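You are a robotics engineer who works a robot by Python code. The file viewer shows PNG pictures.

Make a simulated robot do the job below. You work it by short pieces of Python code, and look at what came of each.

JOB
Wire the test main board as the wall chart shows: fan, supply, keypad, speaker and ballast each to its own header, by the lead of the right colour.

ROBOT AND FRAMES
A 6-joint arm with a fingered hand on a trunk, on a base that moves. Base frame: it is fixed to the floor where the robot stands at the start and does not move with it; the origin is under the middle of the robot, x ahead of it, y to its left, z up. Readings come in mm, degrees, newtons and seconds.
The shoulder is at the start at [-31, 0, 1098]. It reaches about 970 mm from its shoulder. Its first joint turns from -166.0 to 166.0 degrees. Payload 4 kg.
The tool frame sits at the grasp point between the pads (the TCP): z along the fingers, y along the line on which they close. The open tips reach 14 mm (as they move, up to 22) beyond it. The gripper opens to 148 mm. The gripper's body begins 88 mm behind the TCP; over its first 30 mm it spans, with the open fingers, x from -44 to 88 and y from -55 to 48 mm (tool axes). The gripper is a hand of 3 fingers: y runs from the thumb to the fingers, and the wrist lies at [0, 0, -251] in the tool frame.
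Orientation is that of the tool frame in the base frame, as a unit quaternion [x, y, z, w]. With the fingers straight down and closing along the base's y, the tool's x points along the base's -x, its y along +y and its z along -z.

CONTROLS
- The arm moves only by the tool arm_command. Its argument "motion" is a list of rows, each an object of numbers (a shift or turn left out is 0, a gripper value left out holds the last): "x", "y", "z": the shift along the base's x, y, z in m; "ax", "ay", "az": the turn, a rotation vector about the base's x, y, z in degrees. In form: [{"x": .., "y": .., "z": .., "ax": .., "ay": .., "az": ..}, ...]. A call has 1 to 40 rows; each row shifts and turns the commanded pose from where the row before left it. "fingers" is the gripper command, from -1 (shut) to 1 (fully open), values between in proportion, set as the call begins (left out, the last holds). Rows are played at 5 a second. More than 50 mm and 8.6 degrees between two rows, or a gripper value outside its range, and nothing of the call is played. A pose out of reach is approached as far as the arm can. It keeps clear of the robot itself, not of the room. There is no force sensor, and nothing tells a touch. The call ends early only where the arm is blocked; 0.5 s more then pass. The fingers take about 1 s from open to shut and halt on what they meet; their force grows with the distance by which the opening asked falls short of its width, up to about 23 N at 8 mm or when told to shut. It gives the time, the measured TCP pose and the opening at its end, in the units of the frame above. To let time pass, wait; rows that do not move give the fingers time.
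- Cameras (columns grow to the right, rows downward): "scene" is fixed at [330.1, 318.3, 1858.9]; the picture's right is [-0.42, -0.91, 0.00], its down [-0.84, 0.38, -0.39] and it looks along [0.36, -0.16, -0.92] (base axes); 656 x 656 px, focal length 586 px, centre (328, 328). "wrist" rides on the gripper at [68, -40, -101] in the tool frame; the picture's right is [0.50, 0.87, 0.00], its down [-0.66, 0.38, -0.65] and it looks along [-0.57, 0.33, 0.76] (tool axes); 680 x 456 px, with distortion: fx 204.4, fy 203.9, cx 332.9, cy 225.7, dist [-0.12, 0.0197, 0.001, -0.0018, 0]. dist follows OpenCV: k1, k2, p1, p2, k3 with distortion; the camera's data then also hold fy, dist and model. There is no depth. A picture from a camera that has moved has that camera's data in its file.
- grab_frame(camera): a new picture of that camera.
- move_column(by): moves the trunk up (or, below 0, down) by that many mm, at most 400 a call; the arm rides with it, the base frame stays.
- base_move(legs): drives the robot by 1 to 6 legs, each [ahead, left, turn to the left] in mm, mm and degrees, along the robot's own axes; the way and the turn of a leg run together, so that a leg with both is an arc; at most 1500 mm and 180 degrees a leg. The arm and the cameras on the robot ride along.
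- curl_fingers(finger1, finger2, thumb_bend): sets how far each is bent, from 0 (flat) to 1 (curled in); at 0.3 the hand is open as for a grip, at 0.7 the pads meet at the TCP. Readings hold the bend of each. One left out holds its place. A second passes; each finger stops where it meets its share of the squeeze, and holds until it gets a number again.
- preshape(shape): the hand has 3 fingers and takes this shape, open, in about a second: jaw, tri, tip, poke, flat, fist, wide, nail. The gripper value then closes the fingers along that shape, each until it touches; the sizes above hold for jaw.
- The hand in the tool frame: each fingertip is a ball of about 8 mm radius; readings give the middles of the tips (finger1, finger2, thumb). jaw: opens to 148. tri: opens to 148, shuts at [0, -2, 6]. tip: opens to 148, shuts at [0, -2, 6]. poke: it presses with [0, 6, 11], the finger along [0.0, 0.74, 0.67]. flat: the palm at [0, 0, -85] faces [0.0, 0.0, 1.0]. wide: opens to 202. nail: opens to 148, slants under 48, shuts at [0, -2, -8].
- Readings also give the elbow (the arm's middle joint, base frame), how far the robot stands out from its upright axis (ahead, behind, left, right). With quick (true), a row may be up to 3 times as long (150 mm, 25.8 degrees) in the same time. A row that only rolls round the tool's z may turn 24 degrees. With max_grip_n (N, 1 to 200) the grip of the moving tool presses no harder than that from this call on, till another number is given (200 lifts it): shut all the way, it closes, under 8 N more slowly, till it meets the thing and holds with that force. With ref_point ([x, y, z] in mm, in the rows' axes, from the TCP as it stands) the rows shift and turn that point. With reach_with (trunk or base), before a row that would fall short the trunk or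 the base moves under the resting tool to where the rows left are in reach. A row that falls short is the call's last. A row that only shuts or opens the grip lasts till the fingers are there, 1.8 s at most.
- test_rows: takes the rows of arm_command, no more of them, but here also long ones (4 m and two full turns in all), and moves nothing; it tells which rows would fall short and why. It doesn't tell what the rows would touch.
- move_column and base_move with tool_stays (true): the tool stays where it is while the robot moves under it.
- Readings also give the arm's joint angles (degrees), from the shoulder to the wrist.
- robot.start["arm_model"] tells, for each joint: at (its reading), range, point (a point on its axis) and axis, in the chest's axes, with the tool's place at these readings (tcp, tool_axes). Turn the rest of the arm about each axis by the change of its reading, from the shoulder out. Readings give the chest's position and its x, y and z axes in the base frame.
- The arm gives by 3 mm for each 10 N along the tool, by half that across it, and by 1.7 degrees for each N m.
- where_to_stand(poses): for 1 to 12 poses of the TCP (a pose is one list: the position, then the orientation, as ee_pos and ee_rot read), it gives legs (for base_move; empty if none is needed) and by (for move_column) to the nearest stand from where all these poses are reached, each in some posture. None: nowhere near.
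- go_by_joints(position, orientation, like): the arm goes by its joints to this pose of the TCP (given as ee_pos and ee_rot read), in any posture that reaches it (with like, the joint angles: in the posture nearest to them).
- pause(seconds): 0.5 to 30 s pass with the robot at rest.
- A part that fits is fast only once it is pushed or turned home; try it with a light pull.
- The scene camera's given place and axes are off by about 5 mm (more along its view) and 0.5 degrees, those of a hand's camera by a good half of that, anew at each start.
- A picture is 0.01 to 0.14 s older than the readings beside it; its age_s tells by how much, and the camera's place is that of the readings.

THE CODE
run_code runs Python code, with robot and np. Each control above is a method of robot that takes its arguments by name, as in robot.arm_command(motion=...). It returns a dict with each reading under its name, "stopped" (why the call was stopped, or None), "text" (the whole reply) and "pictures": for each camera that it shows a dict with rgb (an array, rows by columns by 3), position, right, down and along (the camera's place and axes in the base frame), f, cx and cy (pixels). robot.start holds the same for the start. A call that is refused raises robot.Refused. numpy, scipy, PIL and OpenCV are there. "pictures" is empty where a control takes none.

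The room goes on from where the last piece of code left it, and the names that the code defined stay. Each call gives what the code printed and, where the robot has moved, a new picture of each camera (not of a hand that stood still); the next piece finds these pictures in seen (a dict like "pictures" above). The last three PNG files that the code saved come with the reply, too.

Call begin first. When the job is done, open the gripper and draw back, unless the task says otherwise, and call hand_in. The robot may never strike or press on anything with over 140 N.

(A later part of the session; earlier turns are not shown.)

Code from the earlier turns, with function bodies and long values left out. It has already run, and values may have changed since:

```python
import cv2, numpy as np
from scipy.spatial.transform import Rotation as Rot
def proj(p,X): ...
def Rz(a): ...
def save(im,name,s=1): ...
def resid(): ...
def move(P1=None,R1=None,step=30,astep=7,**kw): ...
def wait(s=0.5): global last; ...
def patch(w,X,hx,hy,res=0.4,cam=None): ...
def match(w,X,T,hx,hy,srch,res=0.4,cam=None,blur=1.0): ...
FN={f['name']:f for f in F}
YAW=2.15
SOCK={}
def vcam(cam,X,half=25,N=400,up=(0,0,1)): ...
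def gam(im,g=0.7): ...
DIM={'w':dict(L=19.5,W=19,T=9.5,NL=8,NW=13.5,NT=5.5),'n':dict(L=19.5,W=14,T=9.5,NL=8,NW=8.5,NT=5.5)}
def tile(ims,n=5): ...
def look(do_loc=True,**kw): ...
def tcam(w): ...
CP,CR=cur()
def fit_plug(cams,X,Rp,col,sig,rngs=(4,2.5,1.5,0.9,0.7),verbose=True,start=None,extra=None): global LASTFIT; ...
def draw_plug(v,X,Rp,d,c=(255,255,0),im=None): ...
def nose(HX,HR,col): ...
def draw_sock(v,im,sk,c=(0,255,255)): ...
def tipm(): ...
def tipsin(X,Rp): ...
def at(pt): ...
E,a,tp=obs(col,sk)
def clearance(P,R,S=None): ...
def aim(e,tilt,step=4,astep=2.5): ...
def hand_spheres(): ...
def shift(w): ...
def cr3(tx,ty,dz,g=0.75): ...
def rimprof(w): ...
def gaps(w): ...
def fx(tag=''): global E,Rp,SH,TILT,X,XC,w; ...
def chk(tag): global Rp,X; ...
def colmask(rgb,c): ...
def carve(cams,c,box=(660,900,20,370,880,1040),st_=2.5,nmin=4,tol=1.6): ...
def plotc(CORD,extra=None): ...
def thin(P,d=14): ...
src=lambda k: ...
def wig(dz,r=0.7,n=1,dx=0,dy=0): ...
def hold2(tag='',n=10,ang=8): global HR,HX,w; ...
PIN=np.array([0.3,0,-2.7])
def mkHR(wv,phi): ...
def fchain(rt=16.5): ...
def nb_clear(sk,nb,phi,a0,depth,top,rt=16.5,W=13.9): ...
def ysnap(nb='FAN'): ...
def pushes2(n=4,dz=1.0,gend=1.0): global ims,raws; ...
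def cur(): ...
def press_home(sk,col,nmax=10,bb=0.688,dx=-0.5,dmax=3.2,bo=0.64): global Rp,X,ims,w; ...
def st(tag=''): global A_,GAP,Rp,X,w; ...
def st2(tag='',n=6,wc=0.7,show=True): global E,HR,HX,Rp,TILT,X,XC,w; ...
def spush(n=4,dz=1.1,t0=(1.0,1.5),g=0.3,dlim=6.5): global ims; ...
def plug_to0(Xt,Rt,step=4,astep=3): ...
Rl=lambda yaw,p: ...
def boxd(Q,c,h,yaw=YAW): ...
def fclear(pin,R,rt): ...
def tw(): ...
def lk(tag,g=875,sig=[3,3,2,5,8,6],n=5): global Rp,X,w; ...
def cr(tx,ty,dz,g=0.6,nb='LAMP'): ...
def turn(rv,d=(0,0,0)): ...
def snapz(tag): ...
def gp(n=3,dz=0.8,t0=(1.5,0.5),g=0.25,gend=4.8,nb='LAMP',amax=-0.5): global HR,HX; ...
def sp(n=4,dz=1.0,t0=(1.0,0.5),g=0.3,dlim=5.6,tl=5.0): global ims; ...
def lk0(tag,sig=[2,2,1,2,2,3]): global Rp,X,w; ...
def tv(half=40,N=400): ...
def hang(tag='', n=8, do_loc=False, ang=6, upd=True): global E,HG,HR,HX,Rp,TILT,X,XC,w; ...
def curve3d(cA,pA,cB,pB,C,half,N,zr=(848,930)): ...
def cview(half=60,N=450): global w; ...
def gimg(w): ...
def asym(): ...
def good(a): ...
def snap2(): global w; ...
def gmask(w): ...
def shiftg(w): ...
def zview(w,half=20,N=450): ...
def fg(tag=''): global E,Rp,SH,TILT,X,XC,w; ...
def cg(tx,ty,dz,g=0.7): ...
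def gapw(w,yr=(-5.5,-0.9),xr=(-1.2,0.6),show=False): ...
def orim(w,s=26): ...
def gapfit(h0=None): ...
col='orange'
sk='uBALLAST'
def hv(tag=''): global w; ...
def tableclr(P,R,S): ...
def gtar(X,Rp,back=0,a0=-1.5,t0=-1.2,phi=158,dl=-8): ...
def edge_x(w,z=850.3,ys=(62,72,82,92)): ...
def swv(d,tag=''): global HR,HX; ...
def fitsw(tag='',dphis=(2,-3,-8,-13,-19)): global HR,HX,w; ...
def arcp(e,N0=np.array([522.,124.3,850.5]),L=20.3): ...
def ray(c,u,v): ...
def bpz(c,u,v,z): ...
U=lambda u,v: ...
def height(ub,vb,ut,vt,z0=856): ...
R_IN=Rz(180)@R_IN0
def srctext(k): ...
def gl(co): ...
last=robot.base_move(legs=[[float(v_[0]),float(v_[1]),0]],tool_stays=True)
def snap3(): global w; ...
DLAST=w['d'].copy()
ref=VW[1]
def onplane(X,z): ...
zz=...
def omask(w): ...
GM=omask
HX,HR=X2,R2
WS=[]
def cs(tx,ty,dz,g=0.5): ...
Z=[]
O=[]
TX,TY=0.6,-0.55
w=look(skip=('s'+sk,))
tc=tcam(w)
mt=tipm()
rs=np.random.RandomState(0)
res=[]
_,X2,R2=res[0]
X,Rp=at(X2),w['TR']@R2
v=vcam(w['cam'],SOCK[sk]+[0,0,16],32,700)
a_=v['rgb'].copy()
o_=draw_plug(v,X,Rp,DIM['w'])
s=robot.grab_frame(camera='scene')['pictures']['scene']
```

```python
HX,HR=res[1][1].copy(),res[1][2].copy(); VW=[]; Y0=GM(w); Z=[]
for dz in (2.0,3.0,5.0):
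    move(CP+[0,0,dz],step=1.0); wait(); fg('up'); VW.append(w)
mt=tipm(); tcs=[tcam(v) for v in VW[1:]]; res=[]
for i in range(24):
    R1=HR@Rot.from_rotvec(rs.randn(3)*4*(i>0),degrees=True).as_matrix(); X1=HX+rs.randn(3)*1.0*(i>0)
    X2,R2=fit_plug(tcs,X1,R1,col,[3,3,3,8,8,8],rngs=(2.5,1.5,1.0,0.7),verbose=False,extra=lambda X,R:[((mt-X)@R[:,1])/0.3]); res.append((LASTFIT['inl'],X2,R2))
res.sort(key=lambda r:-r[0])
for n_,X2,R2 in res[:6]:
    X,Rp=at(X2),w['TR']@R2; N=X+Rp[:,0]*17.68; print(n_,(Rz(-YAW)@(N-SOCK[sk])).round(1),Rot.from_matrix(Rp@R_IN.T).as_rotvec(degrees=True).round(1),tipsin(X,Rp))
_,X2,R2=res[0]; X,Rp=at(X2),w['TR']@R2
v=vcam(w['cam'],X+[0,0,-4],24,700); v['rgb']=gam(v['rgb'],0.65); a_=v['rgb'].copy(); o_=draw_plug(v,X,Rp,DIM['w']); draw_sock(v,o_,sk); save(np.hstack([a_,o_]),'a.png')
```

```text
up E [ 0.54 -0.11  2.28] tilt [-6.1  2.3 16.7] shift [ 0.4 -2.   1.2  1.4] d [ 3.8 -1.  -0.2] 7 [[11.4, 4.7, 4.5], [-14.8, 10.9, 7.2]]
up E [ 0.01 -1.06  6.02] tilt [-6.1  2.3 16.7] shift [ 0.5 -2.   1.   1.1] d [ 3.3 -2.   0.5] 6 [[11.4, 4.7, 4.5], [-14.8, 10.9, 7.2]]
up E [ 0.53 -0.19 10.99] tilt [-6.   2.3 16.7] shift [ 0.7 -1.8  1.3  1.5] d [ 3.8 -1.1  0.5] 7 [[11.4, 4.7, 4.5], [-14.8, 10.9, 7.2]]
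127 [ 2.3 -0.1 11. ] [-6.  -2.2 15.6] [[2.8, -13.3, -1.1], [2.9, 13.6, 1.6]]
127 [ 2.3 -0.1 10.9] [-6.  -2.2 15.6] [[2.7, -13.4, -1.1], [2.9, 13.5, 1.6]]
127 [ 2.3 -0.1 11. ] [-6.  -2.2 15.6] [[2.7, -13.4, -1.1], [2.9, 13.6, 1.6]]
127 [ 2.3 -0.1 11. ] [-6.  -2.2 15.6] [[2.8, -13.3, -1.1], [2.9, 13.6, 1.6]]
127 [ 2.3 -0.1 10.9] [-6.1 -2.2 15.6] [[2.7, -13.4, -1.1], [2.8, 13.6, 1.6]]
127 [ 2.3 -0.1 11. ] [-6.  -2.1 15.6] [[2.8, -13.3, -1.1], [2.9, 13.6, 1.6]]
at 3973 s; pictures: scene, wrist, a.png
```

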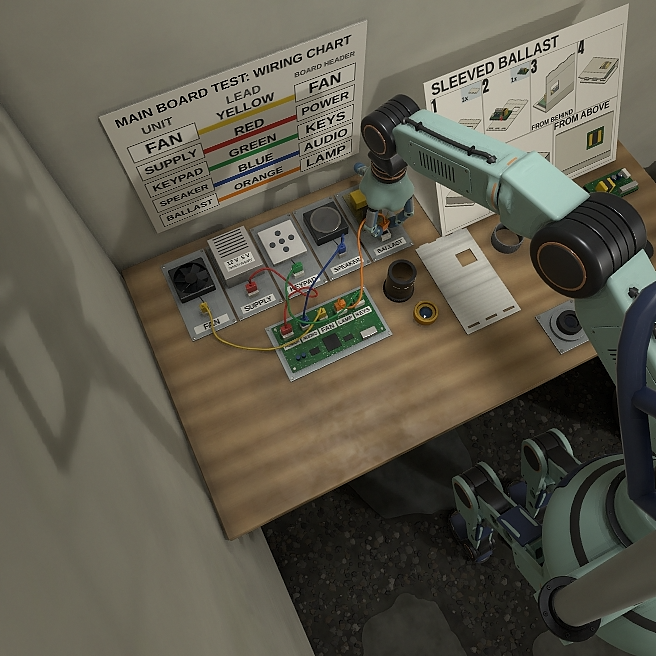

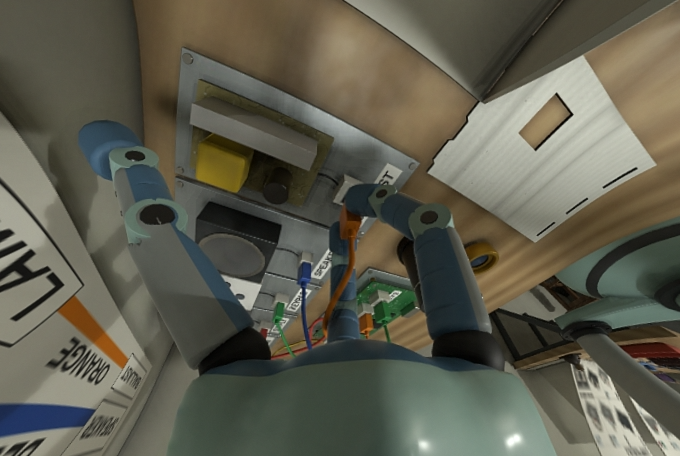

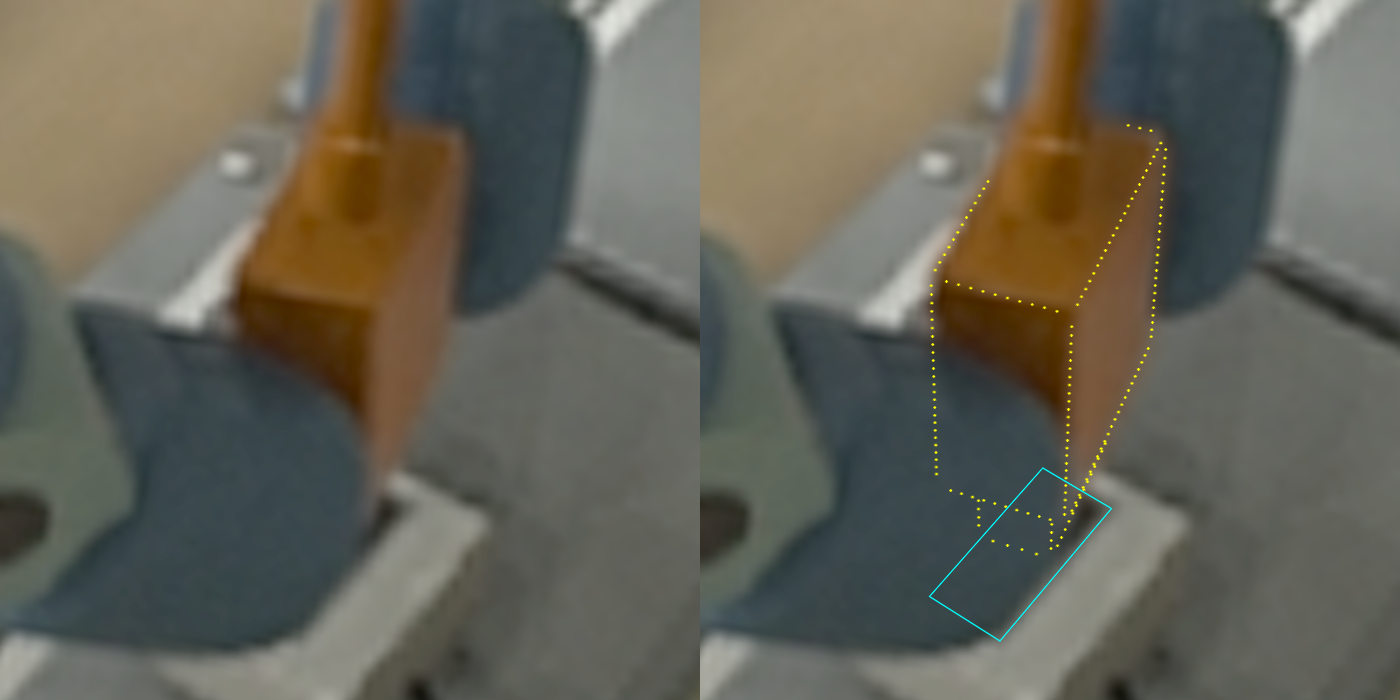

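```python
HX,HR=res[0][1].copy(),res[0][2].copy(); PIN[:]=(mt-HX)@HR
outs=[]
for v in (ref,WS[0],w):
    im_=gam(v['rgb'],0.7).copy(); im_=cv2.resize(im_[0:130,400:600],None,fx=3,fy=3,interpolation=cv2.INTER_CUBIC)
    for y0,c_ in ((-141,(255,0,0)),(-137,(0,0,255))):
        s_=np.arange(0,130,8.); L_=np.array([798.,y0,851])+s_[:,None]*np.array([0.5,0.5*0.0375,0.866]); uv=proj(v['cam'],L_)
        for u_ in uv: cv2.circle(im_,(int((u_[0]-400+0.5)*3),int((u_[1]+0.5)*3)),2,c_,-1)
    outs.append(im_); print(v['cam']['position'].round(1))
save(np.hstack(outs),'a.png')
```

```text
[ 872.5  -95.3 1048. ]
[ 902.3 -102.7  997.6]
[ 903.3 -103.4 1002.1]
at 3973 s; pictures: a.png
```

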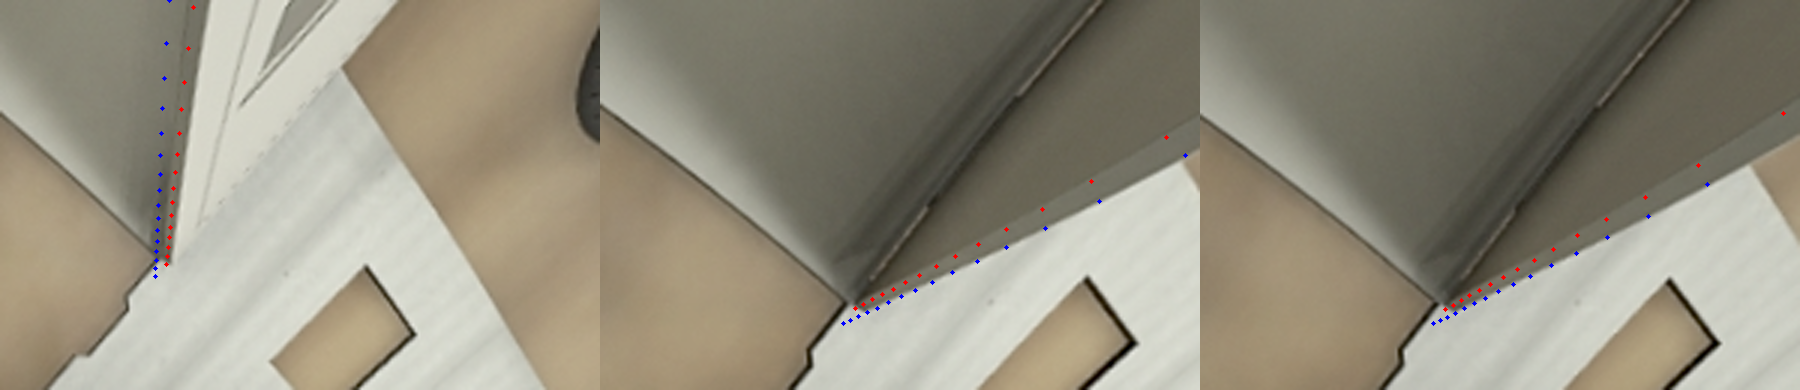

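```python
def signclr(P,R):
    o=[]
    for c,r in (((74.5,-43.5,-109),16),((55,-35,-120),14)):
        p=P+R@np.array(c,float); q=(p-[798,-141.5,851])@Rz(YAW); dn=abs(q[0]*0.866-q[2]*0.5+0.5)-2; o.append(np.hypot(max(dn,0),max(q[1],0))-r)
    return round(min(o),1)
print('now',signclr(w['TP'],w['TR']))
for tl in ((-6,-2.2,0),(-6,0,0),(-4,-2,0),(-4,-4,0),(-3,-3,0),(-2,-4,0),(0,-4,0),(0,0,0),(-8,-2,0)):
    R=Rot.from_rotvec(tl,degrees=True).as_matrix()@R_IN@HR.T
    print(tl,[signclr(SOCK[sk]+[0,0,h]-R@nose(HX,HR,col),R) for h in (10,0,-3)],'z',R[:,2].round(3),'thumb',(SOCK[sk]-R@nose(HX,HR,col)+R@[0,-118,-19]).round(0))
```

```text
now 14.6
(-6, -2.2, 0) [np.float64(3.6), np.float64(2.2), np.float64(2.1)] z [-0.01 -0.01 -1.  ] thumb [967. -72. 905.]
(-6, 0, 0) [np.float64(2.0), np.float64(1.8), np.float64(1.8)] z [-0.05 -0.01 -1.  ] thumb [969. -72. 900.]
(-4, -2, 0) [np.float64(-1.3), np.float64(-2.4), np.float64(-2.4)] z [-0.01  0.03 -1.  ] thumb [967. -73. 903.]
(-4, -4, 0) [np.float64(1.0), np.float64(-1.4), np.float64(-1.8)] z [ 0.02  0.03 -1.  ] thumb [966. -73. 907.]
(-3, -3, 0) [np.float64(-2.5), np.float64(-4.3), np.float64(-4.5)] z [ 0.    0.05 -1.  ] thumb [967. -74. 904.]
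(-2, -4, 0) [np.float64(-3.4), np.float64(-6.0), np.float64(-6.4)] z [ 0.02  0.06 -1.  ] thumb [966. -74. 906.]
(0, -4, 0) [np.float64(-7.5), np.float64(-10.6), np.float64(-10.9)] z [ 0.02  0.1  -0.99] thumb [966. -75. 904.]
(0, 0, 0) [np.float64(-11.2), np.float64(-10.6), np.float64(-9.7)] z [-0.05  0.1  -0.99] thumb [969. -75. 896.]
(-8, -2, 0) [np.float64(8.1), np.float64(6.9), np.float64(6.7)] z [-0.01 -0.04 -1.  ] thumb [967. -71. 906.]
at 3973 s; pictures: none, as the robot has not moved
```

```python
Y0=None; Z=[]; fg('a'); aim((0.2,-0.5,11),(-7.5,-2,8),step=2,astep=1.5); fg('b'); print(signclr(w['TP'],w['TR']))
aim((0.2,-0.5,11),(-7,-2,0.3),step=2,astep=1.5); fg('c'); print(signclr(w['TP'],w['TR']),resid().round(1)); VW=[w]
for nm in zz:
    f=FN[nm]; mm=match(w,f['X'],f['T'],f['hx'],f['hy'],2); print(nm,None if mm is None else (round(float(mm[1]),2),mm[2][:2].round(2)),'bad %.2f'%patch(w,f['X'],f['hx'],f['hy'])[1].mean())
save(np.hstack(Z),'a.png'); save(orim(w),'b.png')
```

```text
a E [ 2.35 -0.12 11.  ] tilt [-6.  -2.2 15.6] shift [0. 0. 0. 0.] d [ 3.8 -1.1  0.5] 8 [[11.4, 4.7, 4.5], [-14.8, 10.9, 7.2]]
b E [-0.12 -1.95 10.25] tilt [-7.6 -1.7  8.3] shift [0. 0. 0. 0.] d [ 3.7 -2.5 -0.3] 6 [[11.4, 4.7, 4.5], [-14.8, 10.9, 7.2]]
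8.6
Traceback (most recent call last):
  File "code761", line 2, in <module>
    aim((0.2,-0.5,11),(-7,-2,0.3),step=2,astep=1.5); fg('c'); print(signclr(w['TP'],w['TR']),resid().round(1)); VW=[w]
    ~~~^^^^^^^^^^^^^^^^^^^^^^^^^^^^^^^^^^^^^^^^^^^^
  File "code243", line 4, in aim
    move_pt(pt,CP+CR@pt+Rz(YAW)@(np.array(e,float)-E),R1,step=step,astep=astep); wait()
    ~~~~~~~^^^^^^^^^^^^^^^^^^^^^^^^^^^^^^^^^^^^^^^^^^^^^^^^^^^^^^^^^^^^^^^^^^^^
  File "code34", line 10, in move_pt
    r=cmd(rows); e=resid(); RES.append(e)
  File "code63", line 27, in cmd
    if v<5 and v<c0[k]-0.01: raise RuntimeError('clearance %s %.0f at %s'%(k,v,P.round(0)))
                             ^^^^^^^^^^^^^^^^^^^^^^^^^^^^^^^^^^^^^^^^^^^^^^^^^^^^^^^^^^^^^^
RuntimeError: clearance sign 5 at [851. -35. 897.]
at 3982 s; pictures: scene, wrist
```

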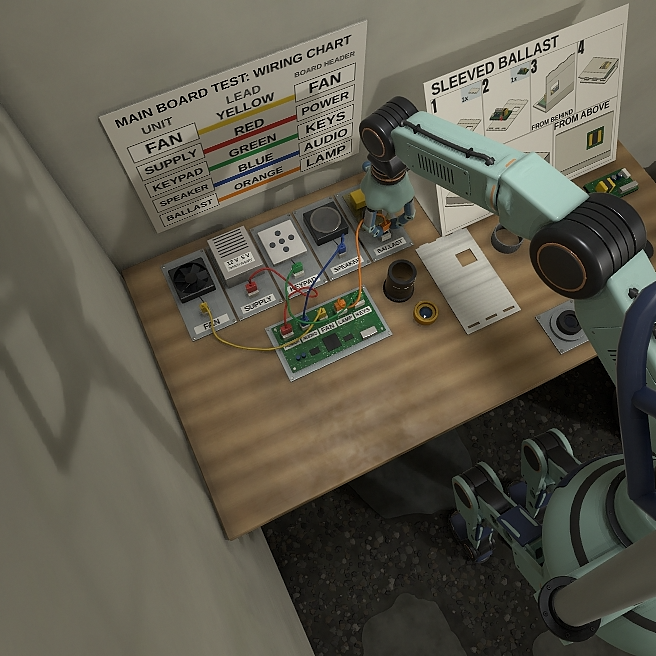

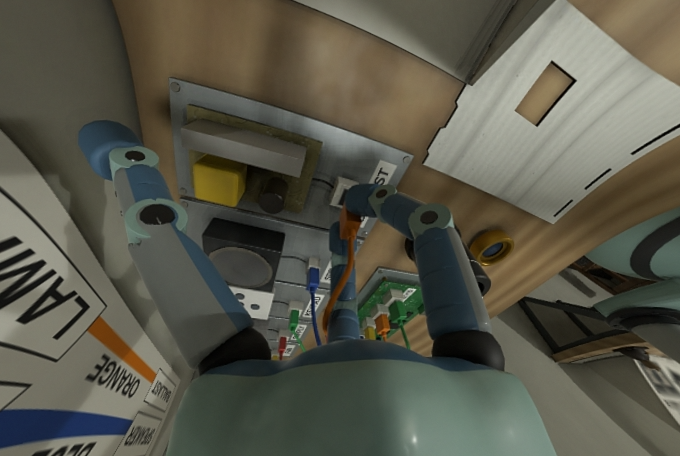

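```python
clearance_box=clearance
def clearance(P,R,S=None):
    S=hand_spheres() if S is None else S; out=clearance_box(P,R,S)
    S2=S.copy(); S2[0]=[74.5,-43.5,-109,16]; q=(S2[:,:3]@R.T+P+DLAST[:3]-[798,-141.5,851])@Rz(YAW)
    dn=np.maximum(np.abs(q[:,0]*0.866-q[:,2]*0.5+0.5)-2,0); out['sign']=(np.hypot(dn,np.maximum(q[:,1],0))-S2[:,3]).min()
    return out
print(CP.round(1),resid().round(1),clearance(CP,CR)['sign'])
for tl in ((-7,-2,0.5),(-7.5,-2,0.8),(-7.5,-3,0.8),(-8,-2,0.8)):
    R=Rot.from_rotvec(tl,degrees=True).as_matrix()@R_IN@HR.T
    print(tl,[round(clearance(SOCK[sk]+[0.2,-0.5,h]-R@nose(HX,HR,col)-DLAST[:3],R)['sign'],1) for h in (10,2,0)])
```

```text
[851.  -35.1 897.3] [ 1.6 -0.3 -1.4 -0.1  0.3  0.2] 8.667151076266013
(-7, -2, 0.5) [np.float64(5.2), np.float64(4.2), np.float64(4.1)]
(-7.5, -2, 0.8) [np.float64(6.4), np.float64(5.5), np.float64(5.4)]
(-7.5, -3, 0.8) [np.float64(7.3), np.float64(6.0), np.float64(5.8)]
(-8, -2, 0.8) [np.float64(7.6), np.float64(6.7), np.float64(6.6)]
at 3982 s; pictures: none, as the robot has not moved
```

```python
Z=[]; fg('b'); aim((0.2,-0.5,11),(-7.7,-2,0.7),step=2,astep=1.5); fg('c'); print(signclr(w['TP'],w['TR']),resid().round(1)); VW=[w]
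for nm in zz:
    f=FN[nm]; mm=match(w,f['X'],f['T'],f['hx'],f['hy'],2); print(nm,None if mm is None else (round(float(mm[1]),2),mm[2][:2].round(2)),'bad %.2f'%patch(w,f['X'],f['hx'],f['hy'])[1].mean())
move(CP+[0,0,12],step=3); wait(); fg('d'); VW.append(w); f=FN['s'+sk]; print('sock',match(w,f['X'],f['T'],f['hx'],f['hy'],3))
save(np.hstack(Z),'a.png'); save(np.hstack([orim(v) for v in VW]),'b.png')
```

```text
b E [-0.11 -1.96 10.28] tilt [-7.6 -1.7  8.3] shift [0. 0. 0. 0.] d [ 3.7 -2.5 -0.3] 6 [[11.4, 4.7, 4.5], [-14.8, 10.9, 7.2]]
c E [ 0.05 -0.65 11.99] tilt [-7.7 -1.8  0.4] shift [0. 0. 0. 0.] d [ 3.6 -2.7  0.7] 4 [[11.4, 4.7, 4.5], [-14.8, 10.9, 7.2]]
7.0 [ 0.4 -0.7 -0.2  0.1  0.1 -0.1]
b_ST (0.96, array([0.09, 0.16])) bad 0.00
b_pcbR (0.94, array([-0.35, -1.08])) bad 0.00
b_pcbL (0.93, array([0.54, 1.51])) bad 0.00
b_scrR (0.58, array([-1.28, -0.24])) bad 0.00
b_scrL (0.91, array([ 0.1 , -0.15])) bad 0.00
b_card (0.99, array([0.04, 0.09])) bad 0.00
b_card2 (1.0, array([-0.01, -0.13])) bad 0.00
b_plate (0.99, array([0.09, 0.01])) bad 0.00
b_sink (0.96, array([-0.3 ,  0.03])) bad 0.00
b_yel (0.99, array([0.12, 0.39])) bad 0.00
d E [-0.19 -0.33 24.34] tilt [-7.8 -1.8  0.5] shift [0. 0. 0. 0.] d [ 3.4 -2.3  1.1] 4 [[11.4, 4.7, 4.5], [-14.8, 10.9, 7.2]]
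sock None
at 3994 s; pictures: scene, wrist, a.png, b.png
```

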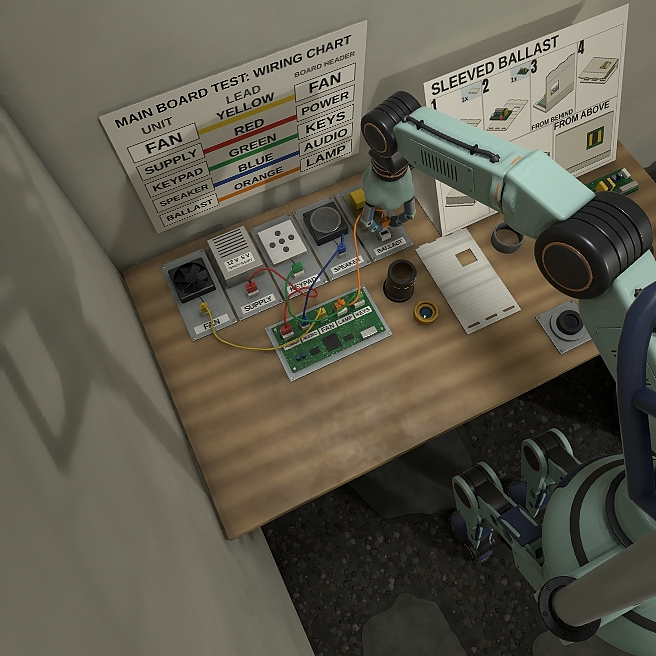

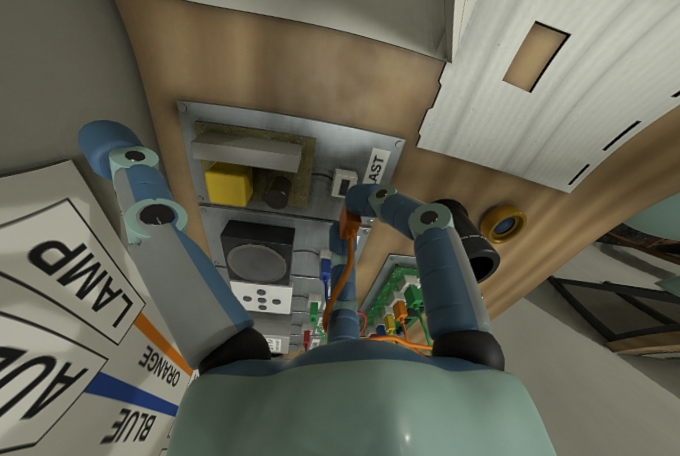

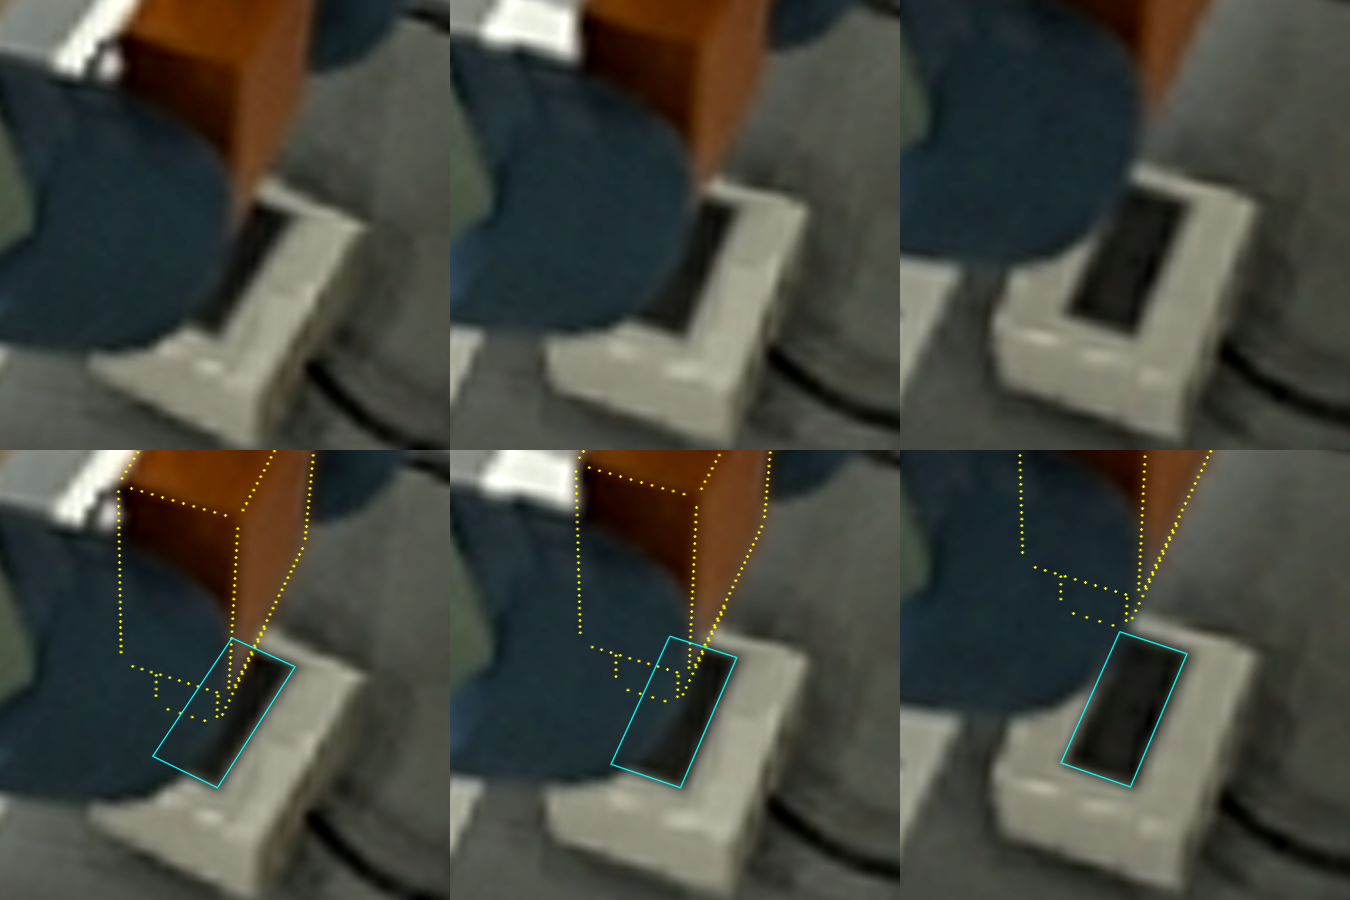

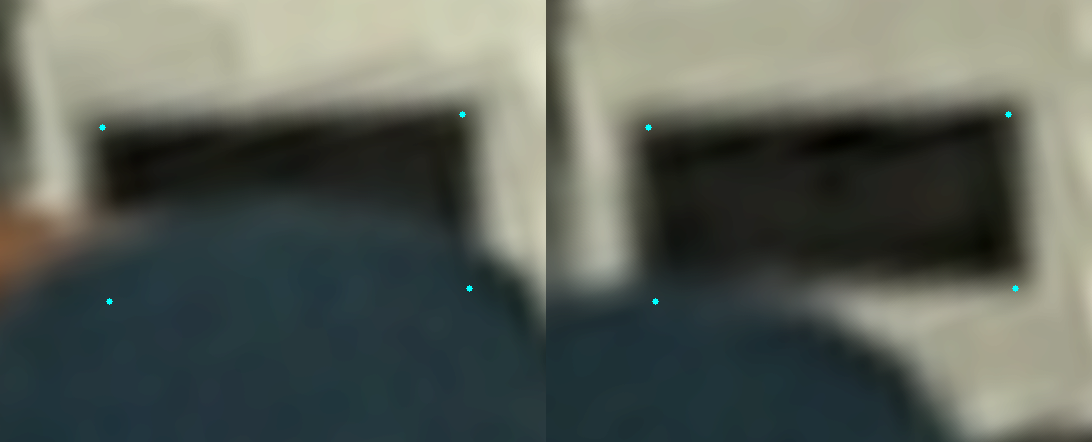

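```python
for nm in zz:
    f=FN[nm]; T,bad=patch(VW[0],f['X'],f['hx'],f['hy'])
    if bad.mean()<=0.01: f['T']=T; f['off']=False
FN['b_ST']['off']=True
aim((0.4,-0.5,14),(-7.7,-2,0.7),step=3,astep=1.5); fg('e'); VW.append(w)
aim((0.4,-0.5,8),(-7.7,-2,0.7),step=2,astep=1.5); fg('f'); VW.append(w)
mt=tipm(); tcs=[tcam(v) for v in VW]
for sg in (3,0.6,0.2):
    X2,R2=fit_plug(tcs,HX,HR,col,[2,2,2,4,5,4],rngs=(1.5,1,0.7,0.6),extra=lambda X,R:[((mt-X)@R[:,1])/sg])
    X,Rp=at(X2),w['TR']@R2; N=X+Rp[:,0]*17.68; print(sg,(Rz(-YAW)@(N-SOCK[sk])).round(2),Rot.from_matrix(Rp@R_IN.T).as_rotvec(degrees=True).round(1),tipsin(X,Rp))
HX,HR=X2,R2; PIN[:]=(mt-HX)@HR
Y0=GM(w); BOX=[(40,120,215,300),(110,200,110,190)]
vis=np.clip((Y0-0.15)*800,0,255).astype(np.uint8); vis=cv2.cvtColor(vis,cv2.COLOR_GRAY2RGB)
for r0,r1,c0,c1 in BOX: cv2.rectangle(vis,(c0,r0),(c1,r1),(255,0,0),1)
v=vcam(tcam(w),[0,7,6],20,400,(0,0,-1)); v['rgb']=gam(v['rgb'],0.65); save(cv2.resize(np.hstack([vis,v['rgb'].copy(),draw_plug(v,HX,HR,DIM['w'])]),None,fx=1.4,fy=1.4),'a.png')
```

```text
e E [ 1.1  -0.01 13.38] tilt [-7.7 -2.1  0.8] shift [0. 0. 0. 0.] d [ 4.1 -1.8  0.4] 9 [[11.4, 4.7, 4.5], [-14.8, 10.9, 7.2]]
f E [-0.39 -0.64  8.52] tilt [-7.8 -1.9  0.9] shift [0. 0. 0. 0.] d [ 3.3 -1.9  1. ] 7 [[11.4, 4.7, 4.5], [-14.8, 10.9, 7.2]]
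plug fit [-1.37 -1.64  0.46  0.02  1.69 -1.36] n 320 inl 316 med px 0.09
3 [-0.46 -2.5  10.17] [-9.2 -0.2  0.7] [[4.4, -11.6, -1.4], [3.9, 15.3, 1.3]]
plug fit [-0.57 -0.68  0.19  0.25  1.57 -0.87] n 324 inl 315 med px 0.12
0.6 [-0.69 -1.51  9.22] [-8.7 -0.3  0.5] [[3.6, -12.6, -1.1], [3.2, 14.3, 1.5]]
plug fit [-0.   -0.    0.    0.4   1.47 -0.52] n 326 inl 316 med px 0.14
0.2 [-0.85 -0.81  8.54] [-8.4 -0.4  0.4] [[2.9, -13.3, -0.9], [2.7, 13.6, 1.6]]
at 4005 s; pictures: scene, wrist, a.png
```

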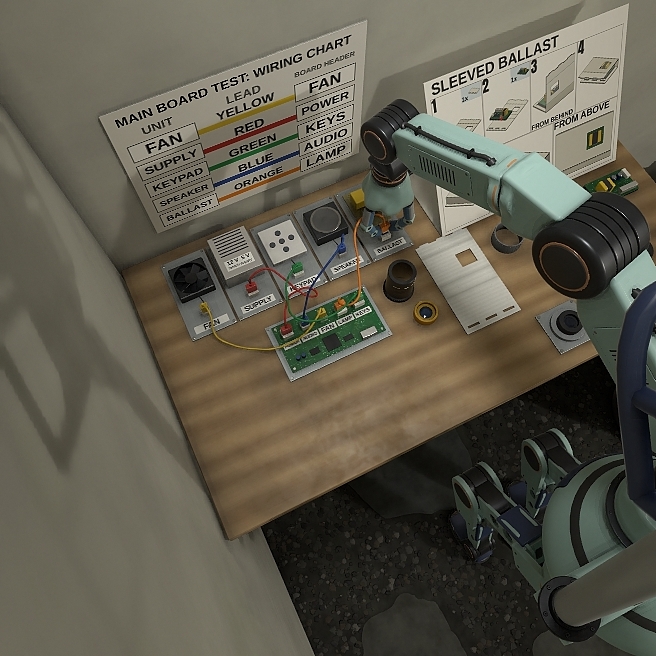

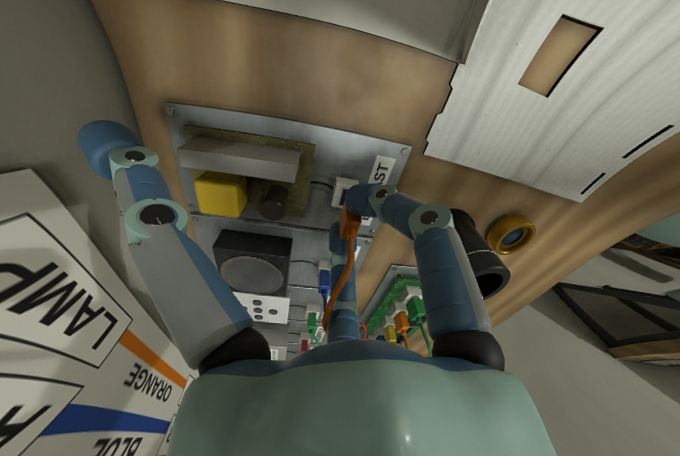

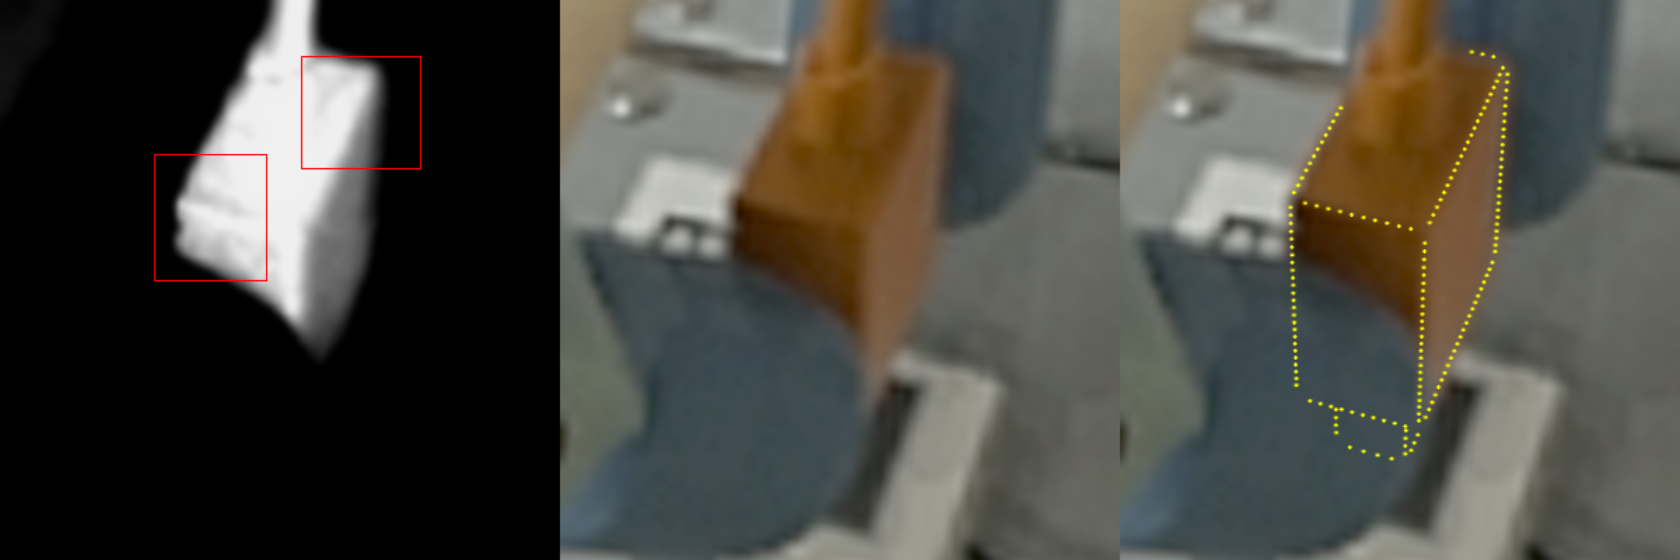

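```python
outs=[]
for v in (VW[1],w):
    im_=cv2.resize(gam(v['rgb'],0.7)[0:100,420:540],None,fx=6,fy=6,interpolation=cv2.INTER_CUBIC)
    for x0,c_ in ((798,(255,0,0)),(795,(0,0,255)),(801,(0,160,0))):
        s_=np.arange(0,130,6.); L_=np.array([x0,-141.5,851])+s_[:,None]*np.array([0.5,0.5*0.0375,0.866]); uv=proj(v['cam'],L_)
        L2=np.array([x0,-141.5,851])+np.arange(0,100,5.)[:,None]*np.array([0.0375,-1,0]); uv=np.vstack([uv,proj(v['cam'],L2)])
        for u_ in uv: cv2.circle(im_,(int((u_[0]-420+0.5)*6),int((u_[1]+0.5)*6)),2,c_,-1)
    outs.append(im_); q=(v['cam']['position']-[798,-141.5,851])@Rz(YAW); print(v['cam']['position'].round(1),'normal %.1f lateral %.1f'%(q[0]*0.866-q[2]*0.5,q[1]))
save(np.hstack(outs),'a.png')
for rl in (0,-1.5,-3,-4.5,-6):
    row=[]
    for pt_ in (-2,-4,-6,-7,-8,-9):
        R=Rot.from_rotvec((rl,pt_,0.5),degrees=True).as_matrix()@R_IN@HR.T; row.append(float(signclr(SOCK[sk]+[0.3,-0.5,0]-R@nose(HX,HR,col),R)))
    print(rl,row)
```

```text
[ 880.2 -111.8 1017.8] normal -11.3 lateral 26.6
[ 880.4 -111.9 1002. ] normal -3.2 lateral 26.4
0 [-12.0, -11.3, -8.4, -6.7, -4.9, -3.0]
-1.5 [-8.9, -7.9, -5.4, -3.8, -2.2, -0.4]
-3 [-5.6, -4.5, -2.1, -0.7, 0.8, 2.4]
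-4.5 [-2.3, -1.0, 1.2, 2.5, 4.0, 5.5]
-6 [1.2, 2.6, 4.7, 5.9, 7.3, 8.7]
at 4005 s; pictures: a.png
```

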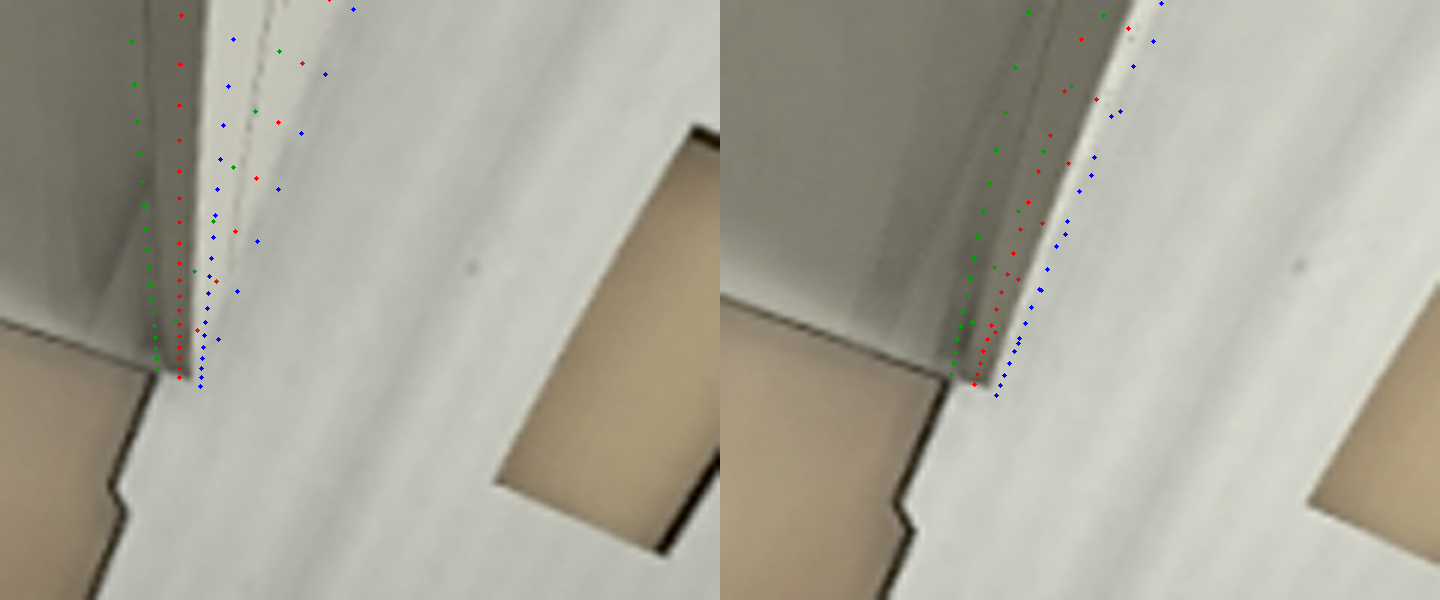

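```python
def clearance(P,R,S=None):
    S=hand_spheres() if S is None else S; out=clearance_box(P,R,S)
    S2=S.copy(); S2[0]=[74.5,-43.5,-109,13.6]      # radius that matches the 88/-55 extent given for the gripper body
    q=(S2[:,:3]@R.T+P+DLAST[:3]-[798,-141.5,851])@Rz(YAW)
    dn=np.maximum(np.abs(q[:,0]*0.866-q[:,2]*0.5)-1.5,0); out['sign']=(np.hypot(dn,np.maximum(q[:,1],0))-S2[:,3]).min()
    return out
TL=(-6.9,1.0,1.3); TX,TY=0.4,-0.55
R=Rot.from_rotvec(TL,degrees=True).as_matrix()@R_IN@HR.T
print([round(clearance(SOCK[sk]+[TX,TY,h]-R@nose(HX,HR,col)-DLAST[:3],R)['sign'],1) for h in (8,4,0)])
Z=[];O=[]; fg('a'); aim((TX,TY,7),TL,step=1.5,astep=1.0); fg('b'); print(clearance(CP,CR)['sign'].round(1),resid().round(1))
Y0=GM(w)
for i in range(5):
    cs(TX,TY,-float(np.clip(E[2]-4.0,0,1.2)),0.5)
    if E[2]<4.6 and abs(E[0]-TX)<0.3 and abs(E[1]-TY)<0.3: break
save(np.hstack(Z[-3:]),'a.png'); save(tile(O[-3:],3),'b.png')
```

```text
[np.float64(5.5), np.float64(5.5), np.float64(5.5)]
a E [-0.88 -0.81  8.53] tilt [-8.3 -0.4  0.4] shift [ 0.   0.   0.  -0.1] d [ 3.3 -1.9  0.9] 7 [[11.4, 4.7, 4.5], [-14.8, 10.9, 7.2]]
b E [ 0.92 -0.02  6.64] tilt [-6.8  0.7  1. ] shift [ 0.1  0.1  0.1 -0.1] d [ 3.7 -1.4  0.6] 7 [[11.4, 4.7, 4.5], [-14.8, 10.9, 7.2]]
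5.7 [ 1.5  1.2  0.2 -0.  -0.1 -0.1]
cr E [ 1.83 -0.4   5.59] tilt [-6.9  0.7  1.1] shift [0.  0.  0.  0.1] d [ 4.8 -1.5  0.8] 5 [[11.4, 4.7, 4.5], [-14.8, 10.9, 7.2]]
cr E [ 0.1  -0.92  4.27] tilt [-6.9  0.6  1. ] shift [ 0.  -0.1  0.   0.1] d [ 3.8 -2.   0.7] 6 [[11.4, 4.7, 4.5], [-14.8, 10.9, 7.2]]
cr E [ 0.11 -0.93  4.28] tilt [-6.9  0.6  1. ] shift [0.  0.  0.  0.1] d [ 3.7 -2.2  1. ] 6 [[11.4, 4.7, 4.5], [-14.8, 10.9, 7.2]]
cr E [ 0.07 -0.96  3.88] tilt [-6.7  0.5  1. ] shift [0.  0.  0.  0.1] d [ 3.5 -2.5  0.8] 5 [[11.4, 4.7, 4.5], [-14.8, 10.9, 7.2]]
cr E [ 0.03 -0.95  3.84] tilt [-6.7  0.5  1. ] shift [-0.1  0.   0.   0.1] d [ 3.3 -2.6  0.8] 5 [[11.4, 4.7, 4.5], [-14.8, 10.9, 7.2]]
at 4027 s; pictures: scene, wrist, a.png, b.png
```

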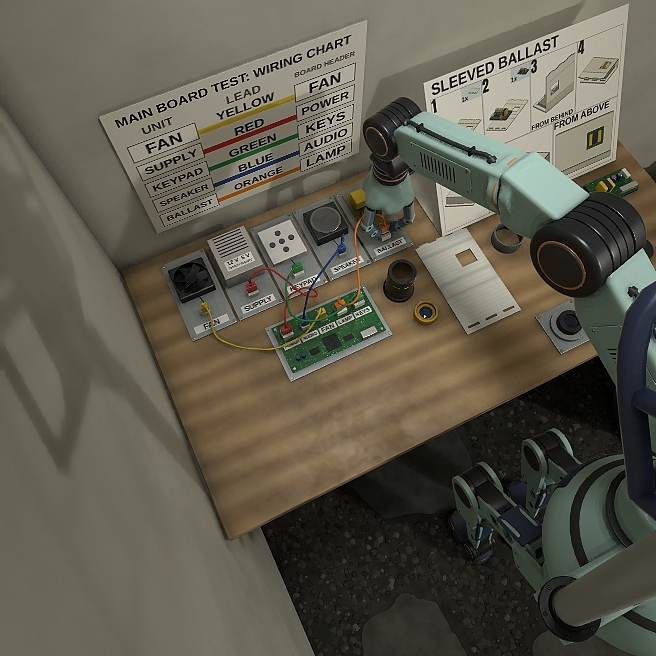

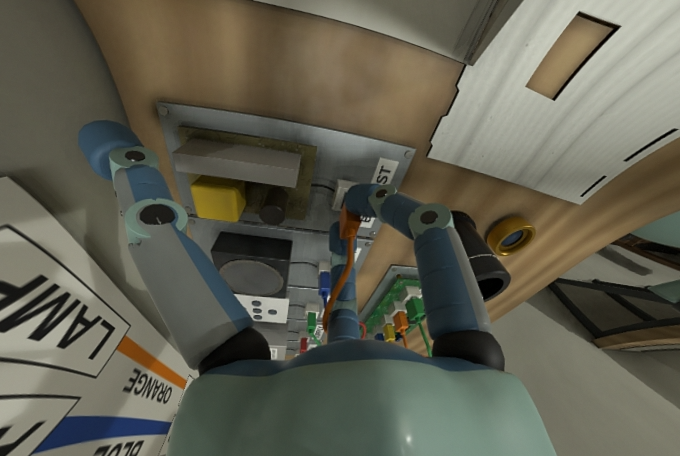

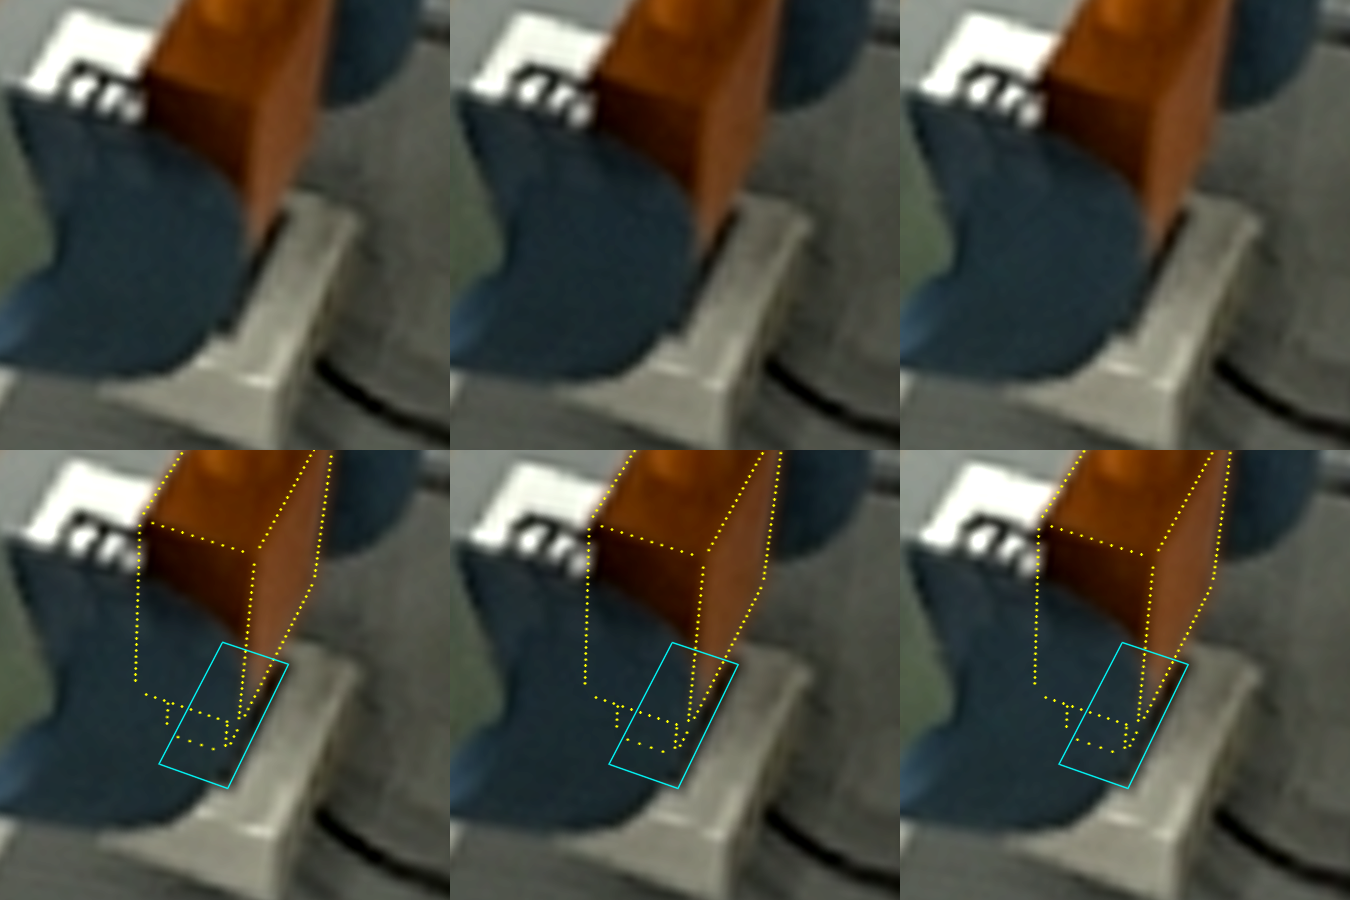

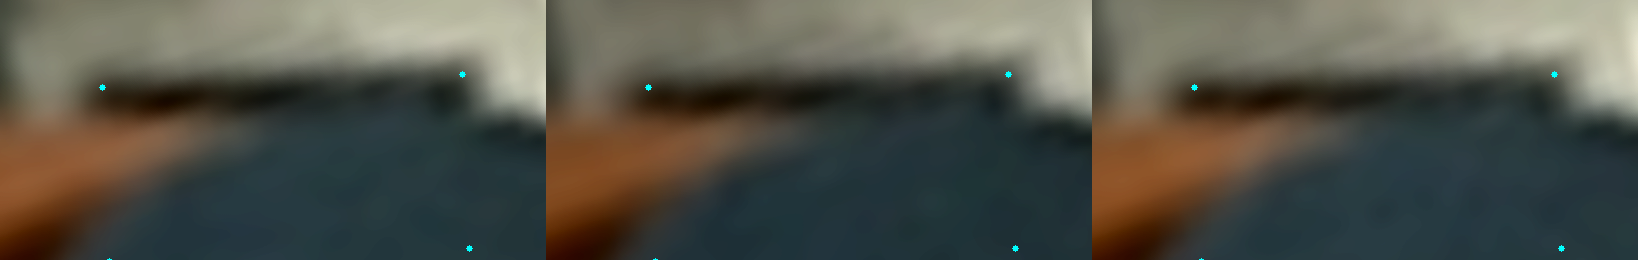

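```python
Z=[];O=[]; TX,TY=0.25,-0.65
for i in range(6):
    cs(TX,TY,-0.45,0.25)
    if np.abs(SH-[[0,0],[0,0.1]]).max()>0.25 or E[2]<1.9: break
save(np.hstack(Z[-3:]),'a.png'); save(tile(O[-3:],3),'b.png')
```

```text
cr E [ 0.05 -0.92  2.81] tilt [-6.8  0.6  1. ] shift [-0.1  0.   0.   0.1] d [ 3.3 -2.7  0.2] 5 [[11.4, 4.7, 4.5], [-14.8, 10.9, 7.2]]
cr E [ 0.05 -0.92  2.83] tilt [-6.8  0.6  1. ] shift [-0.1  0.   0.1  0.1] d [ 3.2 -2.8  0.7] 5 [[11.4, 4.7, 4.5], [-14.8, 10.9, 7.2]]
cr E [-0.07 -0.04  2.  ] tilt [-6.7  0.6  1. ] shift [ 0.  -0.1  0.   0.1] d [ 3.  -2.   0.3] 5 [[12.1, 3.8, 4.7], [-14.8, 10.9, 7.2]]
cr E [ 0.87 -0.49  1.98] tilt [-6.8  0.6  1. ] shift [0.4 0.  0.4 0.3] d [ 3.9 -2.2  0.7] 4 [[11.8, 4.6, 4.9], [-14.8, 10.9, 7.2]]
at 4039 s; pictures: scene, wrist, a.png, b.png
```

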